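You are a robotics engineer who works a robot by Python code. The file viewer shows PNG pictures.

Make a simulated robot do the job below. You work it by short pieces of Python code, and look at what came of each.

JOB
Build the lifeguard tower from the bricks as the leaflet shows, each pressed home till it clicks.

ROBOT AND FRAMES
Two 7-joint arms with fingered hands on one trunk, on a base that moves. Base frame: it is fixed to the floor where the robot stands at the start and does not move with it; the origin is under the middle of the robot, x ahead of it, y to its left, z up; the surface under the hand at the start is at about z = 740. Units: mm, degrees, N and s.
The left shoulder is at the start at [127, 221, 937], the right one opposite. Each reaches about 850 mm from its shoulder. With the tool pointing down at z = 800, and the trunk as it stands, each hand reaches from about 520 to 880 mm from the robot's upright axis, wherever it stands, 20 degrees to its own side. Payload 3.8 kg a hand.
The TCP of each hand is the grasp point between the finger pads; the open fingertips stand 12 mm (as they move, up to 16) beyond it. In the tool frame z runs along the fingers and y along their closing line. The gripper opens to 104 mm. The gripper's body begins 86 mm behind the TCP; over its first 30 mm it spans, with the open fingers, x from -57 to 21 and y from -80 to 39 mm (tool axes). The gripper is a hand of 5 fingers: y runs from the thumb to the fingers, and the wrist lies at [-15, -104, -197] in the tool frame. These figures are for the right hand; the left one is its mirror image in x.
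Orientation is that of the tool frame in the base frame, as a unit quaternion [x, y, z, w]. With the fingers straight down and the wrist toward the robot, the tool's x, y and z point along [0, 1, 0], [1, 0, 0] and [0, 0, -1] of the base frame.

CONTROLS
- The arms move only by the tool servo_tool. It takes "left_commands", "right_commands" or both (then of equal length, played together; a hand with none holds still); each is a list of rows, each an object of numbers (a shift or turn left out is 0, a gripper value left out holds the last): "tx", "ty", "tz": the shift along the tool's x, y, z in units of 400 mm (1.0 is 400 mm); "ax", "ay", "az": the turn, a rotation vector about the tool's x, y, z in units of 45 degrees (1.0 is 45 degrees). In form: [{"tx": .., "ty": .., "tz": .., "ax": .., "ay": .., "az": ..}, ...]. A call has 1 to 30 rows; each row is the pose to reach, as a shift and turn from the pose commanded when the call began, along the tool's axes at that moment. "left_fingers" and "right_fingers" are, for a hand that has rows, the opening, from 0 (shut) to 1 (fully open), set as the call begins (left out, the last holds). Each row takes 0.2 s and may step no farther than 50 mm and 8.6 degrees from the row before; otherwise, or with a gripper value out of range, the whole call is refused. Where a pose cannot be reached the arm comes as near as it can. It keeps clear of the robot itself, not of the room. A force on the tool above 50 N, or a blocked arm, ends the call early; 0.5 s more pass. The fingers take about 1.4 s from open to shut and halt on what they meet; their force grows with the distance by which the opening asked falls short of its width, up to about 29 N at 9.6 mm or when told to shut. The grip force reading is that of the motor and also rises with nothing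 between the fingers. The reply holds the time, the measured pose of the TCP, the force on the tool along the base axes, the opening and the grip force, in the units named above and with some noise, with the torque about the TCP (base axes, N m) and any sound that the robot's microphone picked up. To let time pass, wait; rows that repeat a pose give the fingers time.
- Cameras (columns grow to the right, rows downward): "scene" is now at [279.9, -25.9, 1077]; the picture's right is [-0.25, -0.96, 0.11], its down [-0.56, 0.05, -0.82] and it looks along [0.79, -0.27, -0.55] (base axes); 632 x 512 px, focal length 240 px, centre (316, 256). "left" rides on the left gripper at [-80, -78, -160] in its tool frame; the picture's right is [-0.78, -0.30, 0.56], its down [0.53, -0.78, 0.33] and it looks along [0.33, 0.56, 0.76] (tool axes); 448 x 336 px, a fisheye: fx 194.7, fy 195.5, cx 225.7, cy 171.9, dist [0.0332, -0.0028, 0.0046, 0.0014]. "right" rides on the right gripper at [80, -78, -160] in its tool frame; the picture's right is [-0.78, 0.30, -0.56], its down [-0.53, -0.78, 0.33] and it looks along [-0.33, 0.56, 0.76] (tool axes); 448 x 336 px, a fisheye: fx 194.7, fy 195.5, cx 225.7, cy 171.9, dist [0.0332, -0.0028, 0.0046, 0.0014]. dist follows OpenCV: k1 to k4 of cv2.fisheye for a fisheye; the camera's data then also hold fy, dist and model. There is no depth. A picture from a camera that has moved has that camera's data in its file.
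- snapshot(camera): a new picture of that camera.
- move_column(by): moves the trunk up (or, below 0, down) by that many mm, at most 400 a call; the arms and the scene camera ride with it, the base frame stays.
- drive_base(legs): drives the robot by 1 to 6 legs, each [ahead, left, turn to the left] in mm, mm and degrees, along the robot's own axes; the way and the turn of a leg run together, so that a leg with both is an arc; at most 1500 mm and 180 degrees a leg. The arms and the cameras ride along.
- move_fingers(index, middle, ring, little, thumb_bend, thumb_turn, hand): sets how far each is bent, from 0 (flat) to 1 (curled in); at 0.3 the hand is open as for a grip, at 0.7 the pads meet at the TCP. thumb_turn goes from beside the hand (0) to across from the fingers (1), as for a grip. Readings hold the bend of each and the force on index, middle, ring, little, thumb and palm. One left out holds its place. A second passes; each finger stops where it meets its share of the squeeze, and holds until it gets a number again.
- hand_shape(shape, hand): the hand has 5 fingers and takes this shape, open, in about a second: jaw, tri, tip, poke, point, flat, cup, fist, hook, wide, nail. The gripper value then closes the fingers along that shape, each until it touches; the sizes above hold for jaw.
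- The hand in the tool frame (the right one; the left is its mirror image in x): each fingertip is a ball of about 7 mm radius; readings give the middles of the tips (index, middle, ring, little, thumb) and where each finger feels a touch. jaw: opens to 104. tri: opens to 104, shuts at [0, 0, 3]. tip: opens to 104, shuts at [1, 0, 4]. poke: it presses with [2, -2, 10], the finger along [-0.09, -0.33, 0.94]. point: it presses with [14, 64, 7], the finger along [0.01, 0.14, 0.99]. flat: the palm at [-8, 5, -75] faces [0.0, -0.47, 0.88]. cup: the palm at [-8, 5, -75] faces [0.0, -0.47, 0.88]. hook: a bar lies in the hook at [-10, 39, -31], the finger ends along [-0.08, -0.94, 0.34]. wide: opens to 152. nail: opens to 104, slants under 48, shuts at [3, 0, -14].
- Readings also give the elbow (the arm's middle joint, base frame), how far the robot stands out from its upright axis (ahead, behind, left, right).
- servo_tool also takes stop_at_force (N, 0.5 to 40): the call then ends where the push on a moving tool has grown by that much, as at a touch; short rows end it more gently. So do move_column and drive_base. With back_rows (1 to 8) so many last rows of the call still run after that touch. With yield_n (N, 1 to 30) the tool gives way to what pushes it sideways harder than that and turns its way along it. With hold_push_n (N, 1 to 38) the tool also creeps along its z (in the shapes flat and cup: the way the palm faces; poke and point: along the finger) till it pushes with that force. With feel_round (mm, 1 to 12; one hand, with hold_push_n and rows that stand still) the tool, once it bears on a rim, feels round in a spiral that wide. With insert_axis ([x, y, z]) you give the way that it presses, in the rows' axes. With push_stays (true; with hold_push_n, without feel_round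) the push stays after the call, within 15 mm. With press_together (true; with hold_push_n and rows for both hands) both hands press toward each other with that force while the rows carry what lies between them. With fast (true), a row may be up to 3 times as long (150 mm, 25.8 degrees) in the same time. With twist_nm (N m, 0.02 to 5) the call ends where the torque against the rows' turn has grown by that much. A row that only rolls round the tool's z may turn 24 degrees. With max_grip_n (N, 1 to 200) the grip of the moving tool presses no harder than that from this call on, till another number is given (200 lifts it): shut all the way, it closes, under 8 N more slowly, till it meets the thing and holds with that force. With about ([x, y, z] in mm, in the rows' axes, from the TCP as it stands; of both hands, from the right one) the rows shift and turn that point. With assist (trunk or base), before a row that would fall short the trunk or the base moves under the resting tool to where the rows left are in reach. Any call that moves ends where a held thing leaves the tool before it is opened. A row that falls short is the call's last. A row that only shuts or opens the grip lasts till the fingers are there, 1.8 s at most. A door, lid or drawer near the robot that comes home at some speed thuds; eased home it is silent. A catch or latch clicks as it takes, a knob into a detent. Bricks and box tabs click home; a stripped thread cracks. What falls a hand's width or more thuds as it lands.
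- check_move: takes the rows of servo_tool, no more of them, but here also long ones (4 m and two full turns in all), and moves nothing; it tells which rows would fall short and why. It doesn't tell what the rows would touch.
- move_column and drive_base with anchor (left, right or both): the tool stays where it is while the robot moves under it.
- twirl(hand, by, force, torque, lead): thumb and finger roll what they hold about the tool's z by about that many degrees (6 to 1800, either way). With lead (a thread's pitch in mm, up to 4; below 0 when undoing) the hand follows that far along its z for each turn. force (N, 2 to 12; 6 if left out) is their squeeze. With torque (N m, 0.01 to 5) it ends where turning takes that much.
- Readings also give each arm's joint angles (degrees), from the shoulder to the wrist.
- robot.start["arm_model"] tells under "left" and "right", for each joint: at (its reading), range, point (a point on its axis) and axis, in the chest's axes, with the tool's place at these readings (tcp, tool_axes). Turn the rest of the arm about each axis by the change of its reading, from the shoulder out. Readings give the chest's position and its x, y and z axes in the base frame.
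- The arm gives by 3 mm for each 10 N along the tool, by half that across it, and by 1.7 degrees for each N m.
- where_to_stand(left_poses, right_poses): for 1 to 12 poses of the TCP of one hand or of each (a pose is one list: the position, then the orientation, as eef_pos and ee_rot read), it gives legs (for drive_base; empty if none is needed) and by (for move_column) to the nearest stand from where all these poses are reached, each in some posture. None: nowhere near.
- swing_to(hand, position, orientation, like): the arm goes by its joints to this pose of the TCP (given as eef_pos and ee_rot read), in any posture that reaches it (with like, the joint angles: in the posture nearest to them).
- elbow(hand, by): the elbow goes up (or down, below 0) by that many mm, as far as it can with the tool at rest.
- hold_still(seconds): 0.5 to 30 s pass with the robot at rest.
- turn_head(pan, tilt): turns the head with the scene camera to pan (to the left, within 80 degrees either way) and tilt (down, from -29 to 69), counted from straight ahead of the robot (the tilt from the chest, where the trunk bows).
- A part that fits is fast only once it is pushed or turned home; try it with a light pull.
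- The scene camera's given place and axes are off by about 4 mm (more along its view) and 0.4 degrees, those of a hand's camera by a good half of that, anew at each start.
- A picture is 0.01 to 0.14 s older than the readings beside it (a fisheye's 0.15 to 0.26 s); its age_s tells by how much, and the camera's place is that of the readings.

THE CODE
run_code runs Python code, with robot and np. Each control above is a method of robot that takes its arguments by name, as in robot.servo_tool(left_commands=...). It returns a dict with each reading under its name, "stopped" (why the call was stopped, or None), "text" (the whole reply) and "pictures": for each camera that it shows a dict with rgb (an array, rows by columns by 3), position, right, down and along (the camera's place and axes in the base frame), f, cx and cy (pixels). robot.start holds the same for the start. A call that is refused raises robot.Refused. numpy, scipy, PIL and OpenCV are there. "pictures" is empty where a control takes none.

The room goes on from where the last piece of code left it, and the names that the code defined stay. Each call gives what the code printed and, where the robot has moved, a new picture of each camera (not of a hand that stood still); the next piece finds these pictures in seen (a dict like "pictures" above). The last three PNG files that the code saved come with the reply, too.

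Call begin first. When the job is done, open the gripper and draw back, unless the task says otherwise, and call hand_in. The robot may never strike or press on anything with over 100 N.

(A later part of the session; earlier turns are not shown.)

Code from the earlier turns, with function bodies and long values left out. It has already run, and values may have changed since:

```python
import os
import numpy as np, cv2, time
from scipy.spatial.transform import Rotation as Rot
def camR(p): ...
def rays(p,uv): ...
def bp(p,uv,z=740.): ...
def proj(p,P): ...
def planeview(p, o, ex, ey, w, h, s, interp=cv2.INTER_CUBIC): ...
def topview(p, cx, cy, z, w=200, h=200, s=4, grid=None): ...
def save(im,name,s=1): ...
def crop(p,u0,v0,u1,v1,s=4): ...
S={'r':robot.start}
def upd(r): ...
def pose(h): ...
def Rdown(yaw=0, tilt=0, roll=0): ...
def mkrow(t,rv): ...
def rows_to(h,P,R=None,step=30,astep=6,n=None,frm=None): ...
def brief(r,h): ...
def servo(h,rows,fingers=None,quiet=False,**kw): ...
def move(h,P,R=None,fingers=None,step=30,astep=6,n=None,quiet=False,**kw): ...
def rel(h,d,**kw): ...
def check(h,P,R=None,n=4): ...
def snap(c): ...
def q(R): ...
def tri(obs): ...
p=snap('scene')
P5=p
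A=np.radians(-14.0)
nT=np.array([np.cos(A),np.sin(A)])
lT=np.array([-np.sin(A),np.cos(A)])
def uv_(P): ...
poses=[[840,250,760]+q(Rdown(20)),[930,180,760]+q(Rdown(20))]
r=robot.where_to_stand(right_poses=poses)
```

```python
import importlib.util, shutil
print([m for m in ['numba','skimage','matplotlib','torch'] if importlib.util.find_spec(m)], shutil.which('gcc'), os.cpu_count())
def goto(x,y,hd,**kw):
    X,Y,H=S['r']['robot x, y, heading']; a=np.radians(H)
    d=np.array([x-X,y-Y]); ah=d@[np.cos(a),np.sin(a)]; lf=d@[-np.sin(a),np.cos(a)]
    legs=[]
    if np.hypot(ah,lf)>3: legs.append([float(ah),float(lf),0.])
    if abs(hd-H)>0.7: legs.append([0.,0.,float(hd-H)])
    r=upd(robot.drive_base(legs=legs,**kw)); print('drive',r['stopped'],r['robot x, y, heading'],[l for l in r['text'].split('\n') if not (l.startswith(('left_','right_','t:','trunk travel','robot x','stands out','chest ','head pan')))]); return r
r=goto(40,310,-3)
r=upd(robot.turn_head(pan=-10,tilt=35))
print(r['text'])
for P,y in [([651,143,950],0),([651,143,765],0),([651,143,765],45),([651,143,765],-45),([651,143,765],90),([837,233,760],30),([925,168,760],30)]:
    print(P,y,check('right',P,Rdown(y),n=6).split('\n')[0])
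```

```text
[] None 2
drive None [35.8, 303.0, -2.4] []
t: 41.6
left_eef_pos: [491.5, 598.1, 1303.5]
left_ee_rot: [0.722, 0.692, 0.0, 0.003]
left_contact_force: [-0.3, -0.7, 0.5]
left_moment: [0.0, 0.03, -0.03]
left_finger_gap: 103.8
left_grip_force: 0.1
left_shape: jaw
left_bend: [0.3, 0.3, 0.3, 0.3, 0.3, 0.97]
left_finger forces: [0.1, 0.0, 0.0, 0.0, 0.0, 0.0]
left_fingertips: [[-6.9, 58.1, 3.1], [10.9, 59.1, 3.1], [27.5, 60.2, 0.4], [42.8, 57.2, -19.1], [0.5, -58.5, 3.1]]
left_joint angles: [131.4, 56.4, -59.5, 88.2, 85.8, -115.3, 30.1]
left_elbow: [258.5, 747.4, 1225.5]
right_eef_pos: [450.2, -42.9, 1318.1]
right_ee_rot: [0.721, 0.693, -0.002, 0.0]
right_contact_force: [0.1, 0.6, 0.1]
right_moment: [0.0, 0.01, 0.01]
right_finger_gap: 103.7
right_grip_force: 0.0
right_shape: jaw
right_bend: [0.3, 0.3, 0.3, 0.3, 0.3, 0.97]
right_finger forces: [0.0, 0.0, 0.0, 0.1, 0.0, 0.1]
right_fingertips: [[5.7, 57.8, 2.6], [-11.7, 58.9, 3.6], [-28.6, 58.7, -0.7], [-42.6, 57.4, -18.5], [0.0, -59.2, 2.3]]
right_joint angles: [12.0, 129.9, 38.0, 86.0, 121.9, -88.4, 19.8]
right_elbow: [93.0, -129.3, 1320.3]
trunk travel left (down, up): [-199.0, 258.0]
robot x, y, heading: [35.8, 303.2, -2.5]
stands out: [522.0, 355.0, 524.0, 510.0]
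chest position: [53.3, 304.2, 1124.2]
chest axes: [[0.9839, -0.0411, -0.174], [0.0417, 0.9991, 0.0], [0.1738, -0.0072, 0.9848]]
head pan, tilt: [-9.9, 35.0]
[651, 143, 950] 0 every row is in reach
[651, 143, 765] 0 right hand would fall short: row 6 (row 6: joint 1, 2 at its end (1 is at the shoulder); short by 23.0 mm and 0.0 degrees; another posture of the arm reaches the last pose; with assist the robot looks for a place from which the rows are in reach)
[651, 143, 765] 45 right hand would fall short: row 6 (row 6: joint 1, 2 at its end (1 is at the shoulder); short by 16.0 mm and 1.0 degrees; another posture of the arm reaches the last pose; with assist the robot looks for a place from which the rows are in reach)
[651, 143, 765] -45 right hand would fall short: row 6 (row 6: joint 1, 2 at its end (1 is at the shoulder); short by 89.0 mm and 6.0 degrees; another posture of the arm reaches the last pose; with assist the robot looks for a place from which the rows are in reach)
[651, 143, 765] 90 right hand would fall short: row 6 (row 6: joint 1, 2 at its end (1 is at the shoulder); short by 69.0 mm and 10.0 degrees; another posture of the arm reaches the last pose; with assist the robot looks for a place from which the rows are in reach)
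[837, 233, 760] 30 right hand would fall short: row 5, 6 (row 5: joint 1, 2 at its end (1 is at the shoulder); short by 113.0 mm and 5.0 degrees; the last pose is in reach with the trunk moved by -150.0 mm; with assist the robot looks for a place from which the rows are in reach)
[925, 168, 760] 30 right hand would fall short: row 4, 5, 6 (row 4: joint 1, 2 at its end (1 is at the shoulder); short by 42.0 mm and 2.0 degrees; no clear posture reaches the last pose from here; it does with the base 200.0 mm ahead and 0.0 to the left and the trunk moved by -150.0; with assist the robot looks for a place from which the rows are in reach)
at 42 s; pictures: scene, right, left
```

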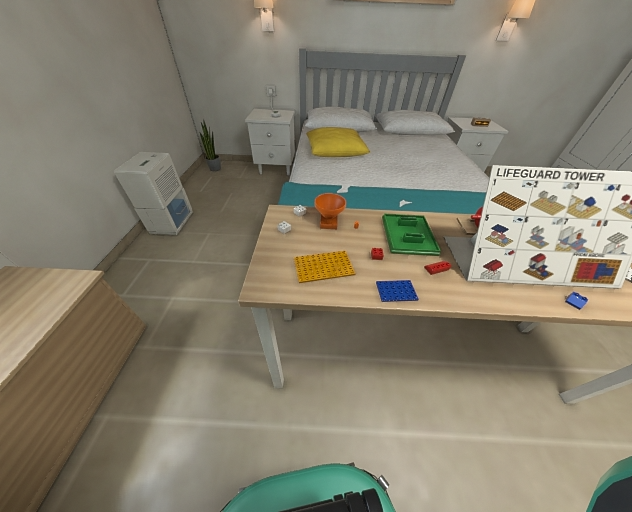

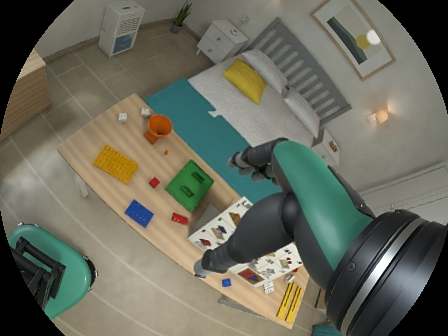

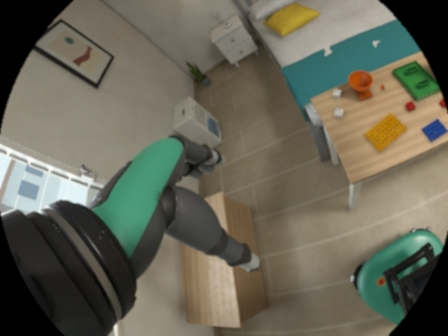

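```python
kin = r'''
from scipy.optimize import least_squares
AM=robot.start['arm_model']
def chest(r=None):
    r=r or S['r']; return np.array(r['chest position'],float),np.array(r['chest axes'],float).T
def rodr(a,t):
    K=np.array([[0,-a[2],a[1]],[a[2],0,-a[0]],[-a[1],a[0],0]]); return np.eye(3)+np.sin(t)*K+(1-np.cos(t))*K@K
def fk(h,qd,ch=None):
    m=AM[h]; R=np.eye(3); t=np.zeros(3); pts=[]
    for i in range(7):
        a=np.array(m['axis'][i]);a=a/np.linalg.norm(a);p=np.array(m['point'][i])
        pts.append(R@p+t)
        Ri=rodr(a,np.radians(qd[i]-m['at'][i])); t=t+R@(p-Ri@p); R=R@Ri
    c,C=ch or chest()
    return C@(R@np.array(m['tcp'])+t)+c, C@R@np.array(m['tool_axes']).T, np.array(pts)@C.T+c
def ik(h,P,R,q0,ch=None,wc=0.0):
    rg=np.array(AM[h]['range']); mid=rg.mean(1); half=(rg[:,1]-rg[:,0])/2
    def f(x):
        p,Rm,_=fk(h,x,ch)
        return np.r_[p-P,200*Rot.from_matrix(Rm@R.T).as_rotvec(),wc*((x-mid)/half)**4,0.002*(x-q0)]
    s=least_squares(f,np.clip(q0,rg[:,0]+1,rg[:,1]-1),bounds=(rg[:,0],rg[:,1]),max_nfev=60)
    e=np.linalg.norm(s.fun[:6]); return s.x,e,np.min(np.minimum(s.x-rg[:,0],rg[:,1]-s.x))
def postures(h,P,R,ch=None,n=10,seed=0):
    rg=np.array(AM[h]['range']); rs=np.random.RandomState(seed); out=[]
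    for i in range(n):
        x,e,m=ik(h,np.array(P,float),R,rg[:,0]+(rg[:,1]-rg[:,0])*rs.uniform(.2,.8,7),ch,wc=2.)
        if e<1.5 and not any(np.abs(x-o[0]).max()<15 for o in out): out.append((x,m,fk(h,x,ch)[2][3]))
    return sorted(out,key=lambda o:-o[1])
'''
open('kin.py','w').write(kin); exec(kin)
print(fk('right',S['r']['right_joint angles'])[:2], pose('right'))
def chest_at(x,y,hd,dz):
    # dz relative to the start height (0..150 interpolated)
    f=dz/150; ah=88.9+(17.5-88.9)*f; z=953.6+(1124.3-953.6)*f; pit=24.5+(10-24.5)*f
    Rz=Rot.from_euler('z',hd,degrees=True).as_matrix()
    return np.array([x,y,0])+Rz@[ah,0,z], Rz@Rot.from_euler('y',pit,degrees=True).as_matrix()
for dz in [0,75,150]:
  for P,y in [([651,143,765],0),([651,143,900],0)]:
    print(dz,P,y)
    for o in postures('right',P,Rdown(y),chest_at(36,303,-2.5,dz),n=6): print('   ',np.round(o[0]),round(o[1]),np.round(o[2]))
```

```text
(array([ 448.3 ,  -42.97, 1318.13]), array([[ 0.04,  1.  , -0.  ],
       [ 1.  , -0.04, -0.  ],
       [-0.  , -0.  , -1.  ]])) (array([ 450.2,  -42.9, 1318.1]), array([[ 0.04,  1.  , -0.  ],
       [ 1.  , -0.04, -0.  ],
       [-0.  , -0.  , -1.  ]]))
0 [651, 143, 765] 0
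    [112.  50. -84. 111.  59. -76.  62.] 33 [ 353. -137.  933.]
    [ 121.   50.  -93.  111. -118.   72. -116.] 33 [ 351. -137.  958.]
    [ 89.  44. -56. 111.  47. -89.  52.] 26 [ 355. -117.  853.]
0 [651, 143, 900] 0
    [ 133.   46.  -85.  104. -104.   83. -124.] 32 [ 353. -124. 1009.]
    [130.  46. -82. 104.  74. -85.  55.] 30 [ 357. -123. 1000.]
    [-29. 135.  73. 104.  86. -72.  57.] 12 [ 330. -118. 1065.]
75 [651, 143, 765] 0
    [ 88.  45. -77. 102.  46. -71.  58.] 42 [ 326. -116.  957.]
    [ 75.  41. -61. 102.  39. -77.  51.] 38 [ 318. -103.  913.]
    [ 106.   45.  -99.  102. -127.   61. -114.] 37 [ 335. -118. 1019.]
75 [651, 143, 900] 0
    [ 119.   45.  -94.  102. -111.   72. -122.] 42 [ 330. -119. 1073.]
    [ 99.  43. -68. 102.  58. -84.  52.] 31 [ 340. -111. 1004.]
150 [651, 143, 765] 0
    [ 68.  36. -71.  87.  36. -62.  52.] 53 [294. -81. 991.]
    [ 54.  30. -51.  87.  27. -68.  41.] 47 [274. -55. 940.]
    [  91.   37. -103.   87. -132.   51. -113.] 32 [ 321.  -85. 1073.]
150 [651, 143, 900] 0
    [ 103.   42.  -98.   94. -119.   62. -121.] 45 [ 313. -102. 1128.]
    [ 82.  40. -70.  94.  49. -74.  50.] 41 [ 309.  -96. 1053.]
    [ 70.  35. -54.  94.  40. -81.  43.] 34 [ 305.  -76. 1006.]
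at 42 s; pictures: none, as the robot has not moved
```

```python
Pt=np.array([620,100,1000.]);qt,e,m=ik('right',Pt,Rdown(0),np.array([82,40,-70,94,49,-74,50.]));print(qt,e,m)
q0=np.array(S['r']['right_joint angles'])
for f in np.linspace(0,1,7):
    p,R,pts=fk('right',q0+(qt-q0)*f);print(np.round(p),np.round(R[:,2],2),np.round(pts[3]),np.round(pts[5]))
r=upd(robot.swing_to(hand='right',position=Pt.tolist(),orientation=q(Rdown(0)),like=qt.tolist()));brief(r,'right');print(r['right_joint angles'],r['right_elbow'])
```

```text
[ 88.93  48.12 -63.15 101.28  59.21 -83.71  45.11] 0.00053901813720946 31.287466101649102
[ 448.  -43. 1318.] [-0. -0. -1.] [  90. -131. 1319.] [ 343.  -53. 1515.]
[ 439. -159. 1261.] [ 0.03  0.13 -0.99] [  64. -175. 1259.] [ 328. -168. 1455.]
[ 449. -212. 1172.] [ 0.03  0.24 -0.97] [  67. -202. 1190.] [ 342. -231. 1367.]
[ 488. -198. 1082.] [-0.02  0.31 -0.95] [ 100. -211. 1128.] [ 391. -231. 1281.]
[ 542. -126. 1021.] [-0.08  0.3  -0.95] [ 157. -201. 1086.] [ 455. -166. 1223.]
[592. -19. 996.] [-0.09  0.19 -0.98] [ 225. -172. 1073.] [ 504.  -53. 1199.]
[ 620.  100. 1000.] [ 0. -0. -1.] [ 288. -127. 1089.] [ 516.   85. 1197.]
t=45.2 right P [ 620.5  101.  1000. ] yaw 0.2 z [ 0.  0. -1.] F [-0.3, -0.1, -0.4] M [-0.01, 0.01, 0.0] gap 103.7 gf 0.1 | stop: None | []
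[88.9, 48.2, -62.9, 101.5, 59.3, -83.7, 45.1] [287.1, -127.0, 1091.3]
at 45 s; pictures: scene, right
```

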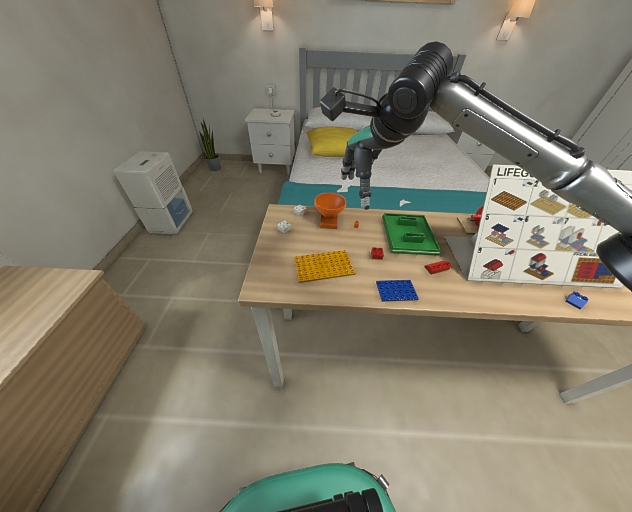

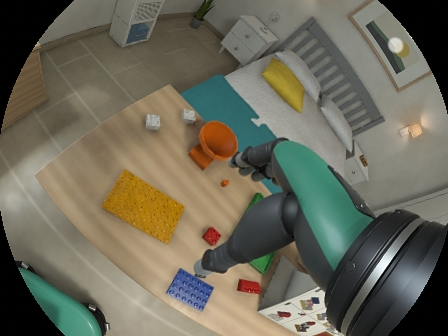

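```python
def shot(c,n=3,wait=0.5):
    if wait: upd(robot.hold_still(seconds=wait))
    ps=[];rs=[]
    for i in range(n):
        r=robot.snapshot(camera=c); upd(r); ps.append(r['pictures'][c]); rs.append(r)
    p=dict(ps[0]); p['rgb']=np.round(np.mean([x['rgb'] for x in ps],0)).astype(np.uint8); p['cam']=c
    for k in ['position','right','down','along']: p[k]=np.mean([x[k] for x in ps],0)
    p['sd']=np.std([x['position'] for x in ps],0)
    for h in ['left','right']:
        if h+'_eef_pos' in rs[0]:
            p[h+'_P']=np.mean([x[h+'_eef_pos'] for x in rs],0); p[h+'_R']=Rot.from_quat([x[h+'_ee_rot'] for x in rs]).mean().as_matrix()
            p[h+'_tips']=np.mean([x[h+'_fingertips'] for x in rs],0)
    return p
r=move('right',[651,50,820],Rdown(0))
for i in range(4):
    r=robot.snapshot(camera='right'); p=r['pictures']['right']; print(r.get('right_eef_pos'),r.get('right_ee_rot'),p['position'],np.round(p['along'],4)*100)
print(r['text'])
p=shot('right'); CAL=[p]
save(p['rgb'],'s1.png',4)
```

```text
t=47.2 right P [652.5  46.4 821.3] yaw 0.2 z [ 0.  0. -1.] F [0.3, 0.3, -0.5] M [-0.01, -0.03, 0.02] gap 103.7 gf 0.1 | stop: None | ["right joints allow a turn about the tool's z of: [120.0, -100.0]"]
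None None [573.4 127.2 979.6] [ 55.71 -33.14 -76.15]
None None [573.4 127.2 979.6] [ 55.71 -33.14 -76.15]
None None [573.4 127.2 979.6] [ 55.71 -33.14 -76.15]
None None [573.4 127.2 979.6] [ 55.71 -33.14 -76.15]
taken
at 48 s; pictures: scene, right, s1.png
```

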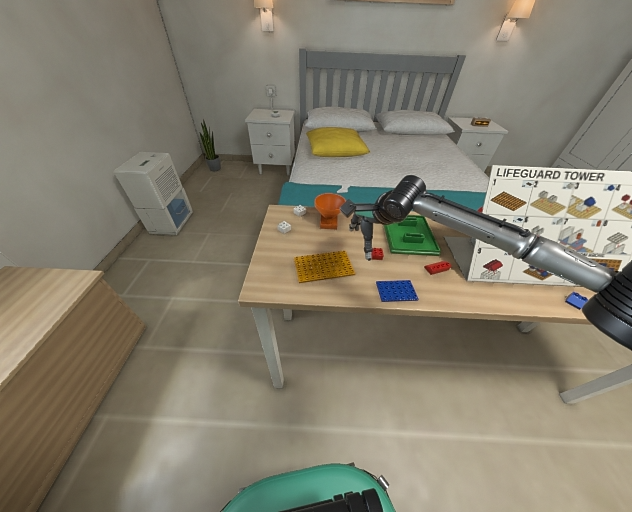

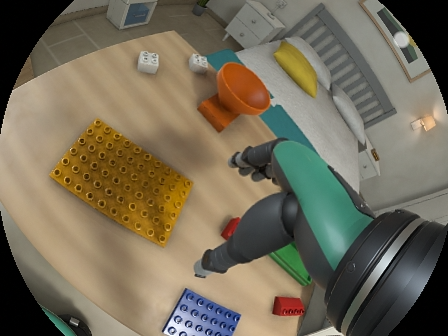

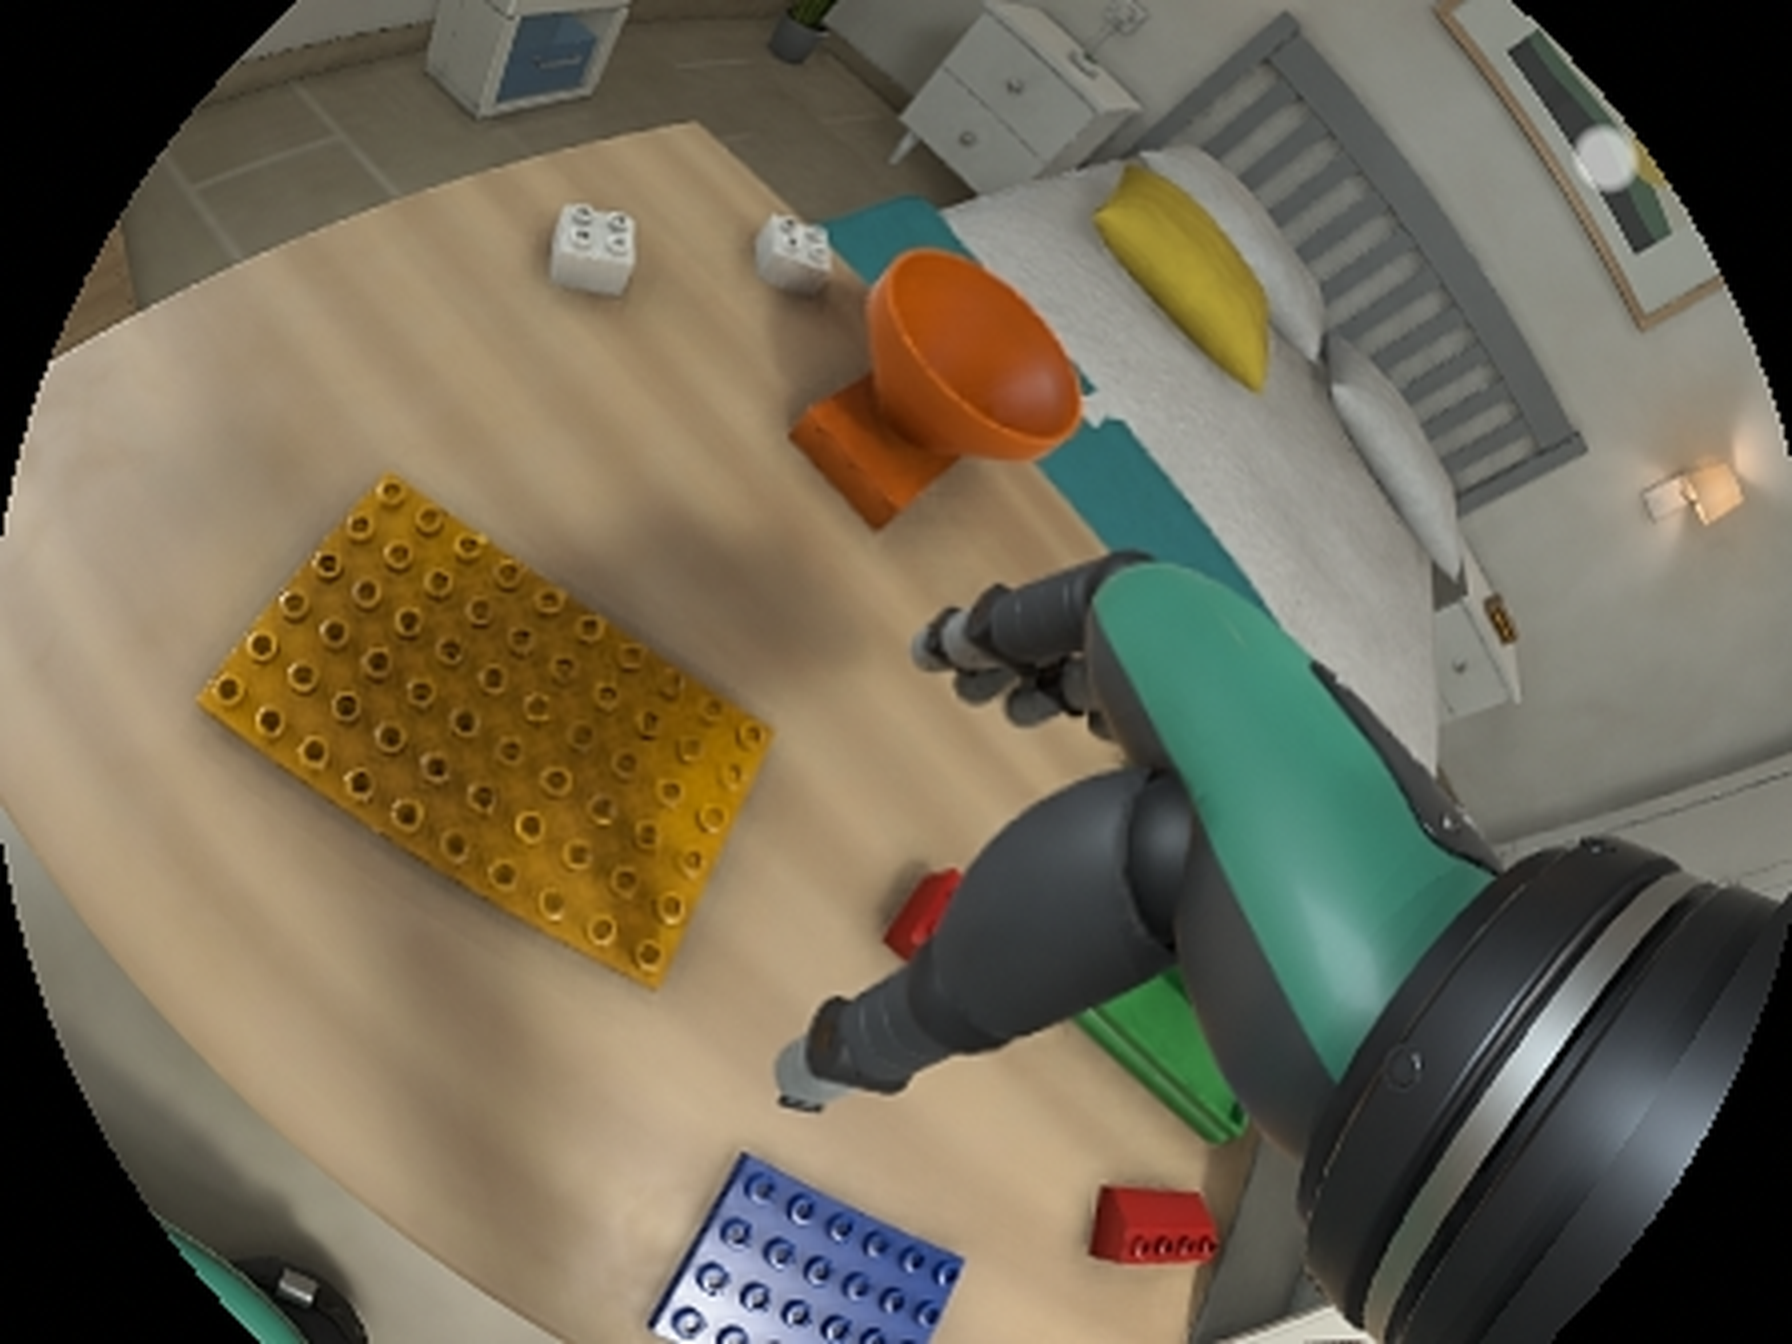

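```python
def shot(c,n=2,wait=0.5):
    if wait: upd(robot.hold_still(seconds=wait))
    ps=[robot.snapshot(camera=c)['pictures'][c] for i in range(n)]
    p=dict(ps[-1]); p['rgb']=np.round(np.mean([x['rgb'] for x in ps],0)).astype(np.uint8); p['cam']=c
    for h in ['left','right']:
        p[h+'_P'],p[h+'_R']=pose(h); p[h+'_tips']=np.array(S['r'][h+'_fingertips'])
    return p
for i in range(4):
    r=upd(robot.hold_still(seconds=0.5)); print(r['right_eef_pos'],r['right_ee_rot'],r['right_contact_force'])
CAL=[shot('right')]
for P,y,t,ro in [([720,60,810],0,0,0),([700,130,810],0,0,0),([620,130,810],0,0,0),([700,130,810],45,0,0),([700,200,810],80,0,0),([640,150,800],30,0,0),([580,80,810],-35,0,0),([651,60,860],0,15,0),([651,60,860],0,0,15)]:
    c=check('right',P,Rdown(y,t,ro)).split('\n')[0]
    if not c.startswith('every'): print(P,c); continue
    r=move('right',P,Rdown(y,t,ro)); p=shot('right'); CAL.append(p); print('   settled',p['right_P'], p['right_R'].T@(p['position']-p['right_P']))
save(np.vstack([np.hstack([p['rgb'] for p in CAL[i:i+3]]) for i in range(0,9,3)]),'s1.png',1.3)
```

```text
[652.4, 46.3, 821.5] [0.706, 0.708, 0.001, 0.0] [-0.4, -0.2, 0.5]
[652.4, 46.4, 821.5] [0.706, 0.708, 0.001, 0.0] [0.4, 0.5, 0.5]
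[652.4, 46.4, 821.5] [0.706, 0.708, 0.001, 0.0] [-0.4, 0.7, 0.7]
[652.4, 46.4, 821.5] [0.706, 0.708, 0.001, 0.0] [-0.4, -0.1, -1.0]
t=51.3 right P [717.9  61.4 805.4] yaw -0.6 z [-0.   -0.01 -1.  ] F [-0.2, 0.9, 0.3] M [-0.01, 0.01, -0.03] gap 103.7 gf 0.0 | stop: None | ["right joints allow a turn about the tool's z of: [80.0, -60.0]"]
   settled [717.5  61.1 805.1] [  81.43  -77.49 -160.67]
t=52.7 right P [698.1 131.4 811. ] yaw -0.0 z [ 0.  0. -1.] F [0.9, -1.0, -0.7] M [0.02, 0.02, -0.02] gap 103.7 gf 0.1 | stop: None | ["right joints allow a turn about the tool's z of: [80.0, -70.0]"]
   settled [699.9 131.1 811.6] [  80.83  -78.37 -159.1 ]
t=54.7 right P [620.6 129.6 813. ] yaw -0.1 z [ 0.  0. -1.] F [0.6, -0.8, 0.0] M [0.01, 0.0, 0.04] gap 103.7 gf 0.0 | stop: None | ["right joints allow a turn about the tool's z of: [130.0, -120.0]"]
   settled [620.6 129.6 812.3] [  79.73  -78.17 -159.5 ]
t=57.4 right P [698.8 131.7 809. ] yaw 45.3 z [-0.01  0.   -1.  ] F [0.3, -0.1, 0.2] M [0.01, 0.03, -0.01] gap 103.7 gf 0.1 | stop: None | ["right joints allow a turn about the tool's z of: [130.0, -30.0]"]
   settled [698.9 131.8 809. ] [  80.2   -77.21 -160.3 ]
t=59.8 right P [700.6 199.  813.4] yaw 79.6 z [ 0.  0. -1.] F [-0.1, -0.2, 0.0] M [0.04, 0.01, 0.0] gap 103.7 gf 0.1 | stop: None | ["right joints allow a turn about the tool's z of: [0.0, 0.0]"]
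   settled [700.8 199.2 813.4] [  80.58  -77.37 -156.84]
t=62.8 right P [640.8 148.  798.3] yaw 30.0 z [ 0.01 -0.   -1.  ] F [0.3, -0.4, -0.1] M [0.0, 0.01, -0.02] gap 103.7 gf 0.0 | stop: None | ["right joints allow a turn about the tool's z of: [140.0, -80.0]"]
   settled [641.  148.  798.3] [  81.22  -77.15 -158.08]
t=65.8 right P [578.9  82.8 810.5] yaw -35.1 z [ 0.  0. -1.] F [0.1, 0.5, -0.2] M [-0.01, 0.03, 0.0] gap 103.7 gf 0.0 | stop: None | ["right joints allow a turn about the tool's z of: [100.0, -230.0]"]
   settled [579.   82.7 810.3] [  80.14  -77.48 -157.14]
t=68.2 right P [651.9  57.4 858.2] yaw 0.0 z [-0.26  0.   -0.97] F [0.0, 0.8, -0.3] M [-0.01, -0.04, 0.01] gap 103.7 gf 0.1 | stop: None | ["right joints allow a turn about the tool's z of: [90.0, -70.0]"]
   settled [651.9  57.4 857.9] [  80.27  -76.19 -159.21]
t=70.1 right P [649.9  61.2 860.5] yaw 0.2 z [-0.    0.27 -0.96] F [-0.8, 0.5, 0.8] M [-0.01, 0.02, 0.0] gap 103.7 gf 0.0 | stop: None | ["right joints allow a turn about the tool's z of: [120.0, -90.0]"]
   settled [649.9  61.1 860.6] [  80.67  -77.47 -158.83]
at 71 s; pictures: scene, right, s1.png
```

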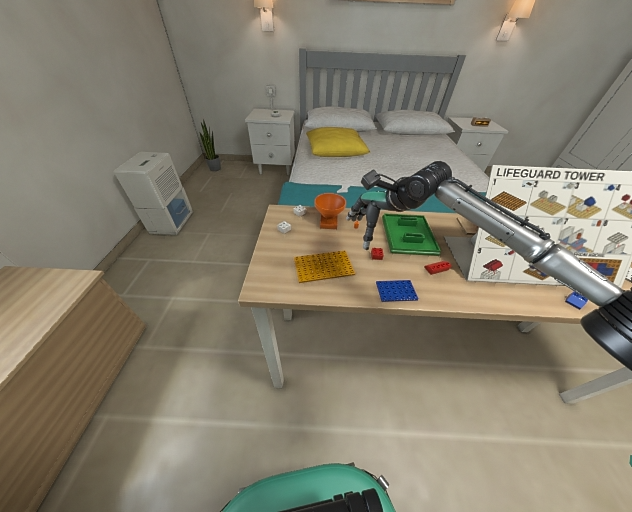

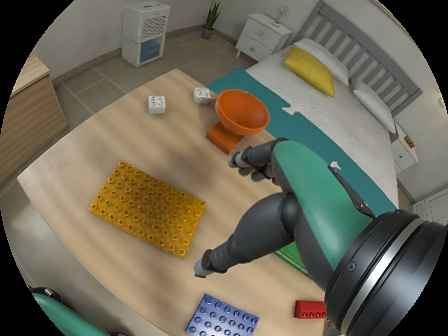

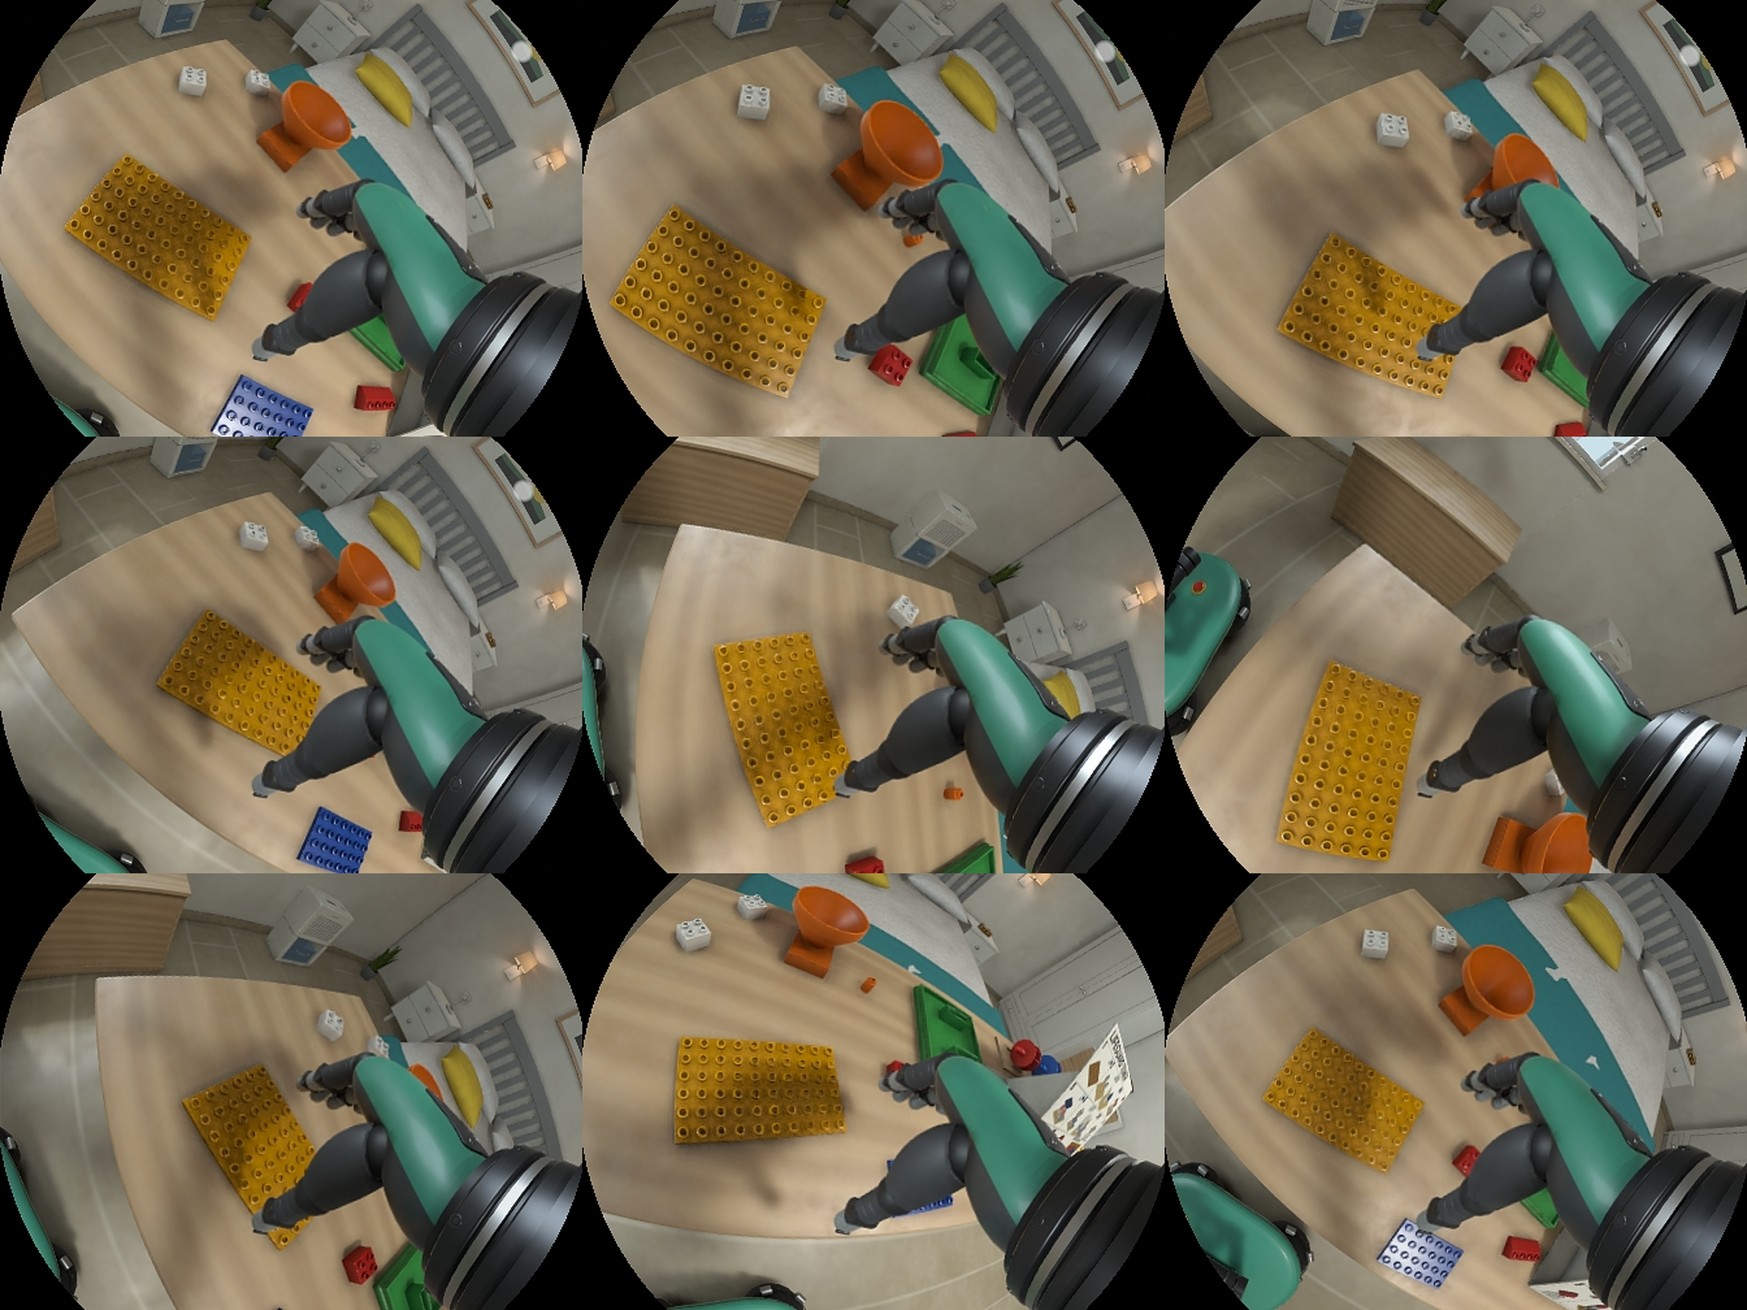

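```python
vis = r'''
from scipy.ndimage import map_coordinates, gaussian_filter1d
CC={'right':np.zeros(6),'left':np.zeros(6),'scene':np.zeros(6)}   # camera corrections in camera frame: t (mm), r (deg)
def corr(p,c=None):
    if p.get('corrected'): return p
    c=CC[p['cam']] if c is None else c
    R=camR(p).T; U,_,Vt=np.linalg.svd(R); R=U@Vt
    o=dict(p); o['position']=np.array(p['position'])+R@c[:3]; R2=R@Rot.from_rotvec(np.radians(c[3:6])).as_matrix()
    o['right'],o['down'],o['along']=R2.T; o['corrected']=True
    if len(c)>6: o['cx']=p['cx']+c[6]; o['cy']=p['cy']+c[7]
    return o
def prism(prof,W):
    # profile in X,Z (counter-clockwise), extruded along Y from -W/2..W/2
    n=len(prof); V=np.array([[x,-W/2,z] for x,z in prof]+[[x,W/2,z] for x,z in prof],float)
    F=[list(range(n)),list(range(n,2*n))]+[[i,(i+1)%n,(i+1)%n+n,i+n] for i in range(n)]
    c=V.mean(0); N=[]
    for f in F:
        nn=np.cross(V[f[1]]-V[f[0]],V[f[2]]-V[f[1]]); nn/=np.linalg.norm(nn)
        if nn@(V[f[0]]-c)<0: nn=-nn
        N.append(nn)
    E={}
    for k,f in enumerate(F):
        for i in range(len(f)): E.setdefault(tuple(sorted((f[i],f[(i+1)%len(f)]))),[]).append(k)
    return dict(V=V,F=F,N=np.array(N),E=E,studs=[])
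def box(L,W,H): return prism([(-L/2,0),(L/2,0),(L/2,H),(-L/2,H)],W)
def T6(x):  # x,y,z,yaw,(rx,ry)
    x=list(x)+[0,0]; return np.array(x[:3],float), Rot.from_euler('ZXY',[x[3],x[4],x[5]],degrees=True).as_matrix()
def edgepts(m,t,R,p,ds=4.,end=2.0):
    o=R.T@(p['position']-t); out=[]
    fv=[m['N'][k]@(o-m['V'][f[0]])/np.linalg.norm(o-m['V'][f[0]]) for k,f in enumerate(m['F'])]
    for (a,b),fs in m['E'].items():
        v=[fv[k]>0 for k in fs]
        if not any(v): continue
        A,B=m['V'][a],m['V'][b]; L=np.linalg.norm(B-A)
        if L<2*end+1: continue
        n=max(1,int((L-2*end)/ds))
        for s in (end+(np.arange(n)+.5)*(L-2*end)/n)/L: out.append((a,b,s,0 if all(v) else 1))
    return np.array(out)
def epos(m,t,R,e,d=0):
    A=m['V'][e[:,0].astype(int)];B=m['V'][e[:,1].astype(int)]; L=np.linalg.norm(B-A,axis=1,keepdims=True)
    return (A+(B-A)*(e[:,2:3]+d/L))@R.T+t
def samp(img,uv):
    return np.stack([map_coordinates(img[...,c],[uv[...,1],uv[...,0]],order=1,mode='nearest') for c in range(img.shape[2])],-1)
def search(p,m,t,R,e,rng=3.,feat=None):
    uv=proj(p,epos(m,t,R,e)); tg=proj(p,epos(m,t,R,e,.5))-uv; tg/=np.linalg.norm(tg,axis=1,keepdims=True); nr=np.stack([-tg[:,1],tg[:,0]],1)
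    img=p['rgb'].astype(float) if feat is None else feat(p['rgb'].astype(float))
    d=np.arange(-rng-1.5,rng+1.51,.25)
    pr=np.mean([samp(img,uv[:,None]+nr[:,None]*d[None,:,None]+tg[:,None]*k) for k in (-1.5,-.75,0,.75,1.5)],0)
    g=np.linalg.norm(gaussian_filter1d(pr,2.0,axis=1,order=1,mode='nearest'),axis=2)*4
    ok=np.abs(d)<=rng; gg=np.where(ok[None],g*np.exp(-(d/rng)**2*0.5)[None],0); i=gg.argmax(1); k=np.arange(len(e))
    for _ in range(3): i=np.clip(np.where(g[k,i+1]>g[k,i],i+1,np.where(g[k,i-1]>g[k,i],i-1,i)),2,len(d)-3)
    a,b,c=g[k,i-1],g[k,i],g[k,i+1]; den=a-2*b+c; off=d[i]+.25*np.clip(np.where(den<0,.5*(a-c)/np.where(den<0,den,-1),0),-1,1)
    h,w=img.shape[:2]
    good=(b>=a)&(b>=c)&(np.abs(off)<=rng)&(uv[:,0]>3)&(uv[:,0]<w-4)&(uv[:,1]>3)&(uv[:,1]<h-4)
    return uv+nr*off[:,None],nr,np.where(good,b,0),pr
def overlay(p,items,s=8,pad=12,pts=None,box_=None):
    p=corr(p); alls=np.vstack([proj(p,m['V']@R.T+t) for m,t,R in items])
    h,w=p['rgb'].shape[:2]
    u0,v0=np.maximum(alls.min(0)-pad,0).astype(int);u1,v1=np.minimum(alls.max(0)+pad,[w,h]).astype(int)
    if box_: u0,v0,u1,v1=box_
    im=crop(p,u0,v0,u1,v1,s); f=lambda uv:np.round(((uv-[u0,v0]+.5)*s-.5)*16).astype(np.int32)
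    for m,t,R in items:
        o=R.T@(p['position']-t); fv=[m['N'][k]@(o-m['V'][ff[0]])>0 for k,ff in enumerate(m['F'])]
        for (a,b),fs in m['E'].items():
            if any(fv[k] for k in fs):
                X=m['V'][a]+np.linspace(0,1,12)[:,None]*(m['V'][b]-m['V'][a]); cv2.polylines(im,[f(proj(p,X@R.T+t))],False,(0,255,0),1,cv2.LINE_AA,4)
        th=np.linspace(0,2*np.pi,17)
        for c in m['studs']:
            X=np.array(c)+4.8*np.stack([np.cos(th),np.sin(th),0*th],1); cv2.polylines(im,[f(proj(p,X@R.T+t))],False,(0,255,255),1,cv2.LINE_AA,4)
    if pts is not None:
        for x in f(pts): cv2.circle(im,(int(x[0]),int(x[1])),32,(255,0,255),-1,cv2.LINE_AA,4)
    return im
def tile(ims,n=3):
    h=max(i.shape[0] for i in ims);w=max(i.shape[1] for i in ims)
    ims=[np.pad(i,((0,h-i.shape[0]),(0,w-i.shape[1]),(0,0))) for i in ims]
    while len(ims)%n: ims.append(np.zeros_like(ims[0]))
    return np.vstack([np.hstack(ims[i:i+n]) for i in range(0,len(ims),n)])
def brick(nx,ny,H,g=0.2,sh=3.6):
    m=box(nx*16-g,ny*16-g,H); m['studs']=[((i-(nx-1)/2)*16,(j-(ny-1)/2)*16,H+sh) for i in range(nx) for j in range(ny)]; return m
'''
open('vis.py','w').write(vis); exec(vis)
def yfeat(im):
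    s=im.sum(2,keepdims=True)+30; return np.concatenate([(im[...,0:1]-im[...,2:3]*1.45)],2)
x=np.array([651,143,742,-90,159.8,95.8,6.4,0,0,0,0,0,0.])
def ymodel(x): 
    m=box(x[4],x[5],x[6]); m['studs']=[((i-4.5)*16,(j-2.5)*16,x[6]+3.6) for i in range(10) for j in range(6)]; return m
for it,rng in enumerate([6,4,2.5,2,2]):
    m=ymodel(x);t,R=T6(x[:4]);D=[]
    for p in CAL:
        pc=corr(p,x[7:]); e=edgepts(m,t,R,pc); e=e[e[:,3]==1]
        uv,nr,w,pr=search(pc,m,t,R,e,rng,yfeat)
        _,_,_,pr2=search(pc,m,t,R,e,rng)
        sat=(pr2[...,0]-pr2[...,2]); ok=(w>10)&(sat[:,0]>25)&(sat[:,-1]>25)
        D.append((p,e[ok],uv[ok],nr[ok]))
    def res(x):
        m=ymodel(x);t,R=T6(x[:4])
        return np.concatenate([((proj(corr(p,x[7:]),epos(m,t,R,e))-uv)*nr).sum(1) for p,e,uv,nr in D]+[(x[4:7]-[159.8,95.8,6.4])*(5 if it<2 else .3),x[7:]*0.1])
    s=least_squares(res,x,loss='soft_l1',f_scale=.3);x=s.x;print(x,np.std(s.fun),np.median(np.abs(s.fun)),len(s.fun))
m=ymodel(x);t,R=T6(x[:4])
for p,e,uv,nr in D: 
    rr=((proj(corr(p,x[7:]),epos(m,t,R,e))-uv)*nr).sum(1);print(len(rr),np.sqrt(np.mean(rr**2)).round(2),end='; ')
save(tile([overlay(corr(D[i][0],x[7:]),[(m,t,R)],s=5,pts=D[i][2]) for i in (0,1,5,7)],2),'s1.png')
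```

```text
[652.15 145.87 739.59 -90.03 159.35  95.39   6.02   0.86  -1.19   3.61   0.05  -0.41   0.04] 0.4367214133311685 0.2281758897056322 1138
[652.11 145.89 739.57 -90.04 159.36  95.39   6.02   0.81  -1.18   3.61   0.05  -0.4    0.04] 0.37902335943718135 0.22590964622511284 1146
[652.09 145.96 740.64 -90.   159.35  95.48   4.84   0.81  -1.41   3.68   0.03  -0.43  -0.01] 0.36096862091478515 0.21530899648057014 1149
[652.1  145.97 740.79 -90.   159.43  95.54   4.61   0.85  -1.47   3.69   0.02  -0.44  -0.01] 0.3564223197871357 0.21714477327569168 1139
[652.1  145.97 740.79 -90.   159.43  95.54   4.61   0.85  -1.47   3.69   0.02  -0.44  -0.01] 0.3564131175280535 0.21762005020712236 1139
120 0.18; 120 0.34; 107 0.35; 102 0.31; 109 0.4; 120 0.39; 92 0.27; 120 0.64; 120 0.25; 120 0.21;
at 71 s; pictures: s1.png
```

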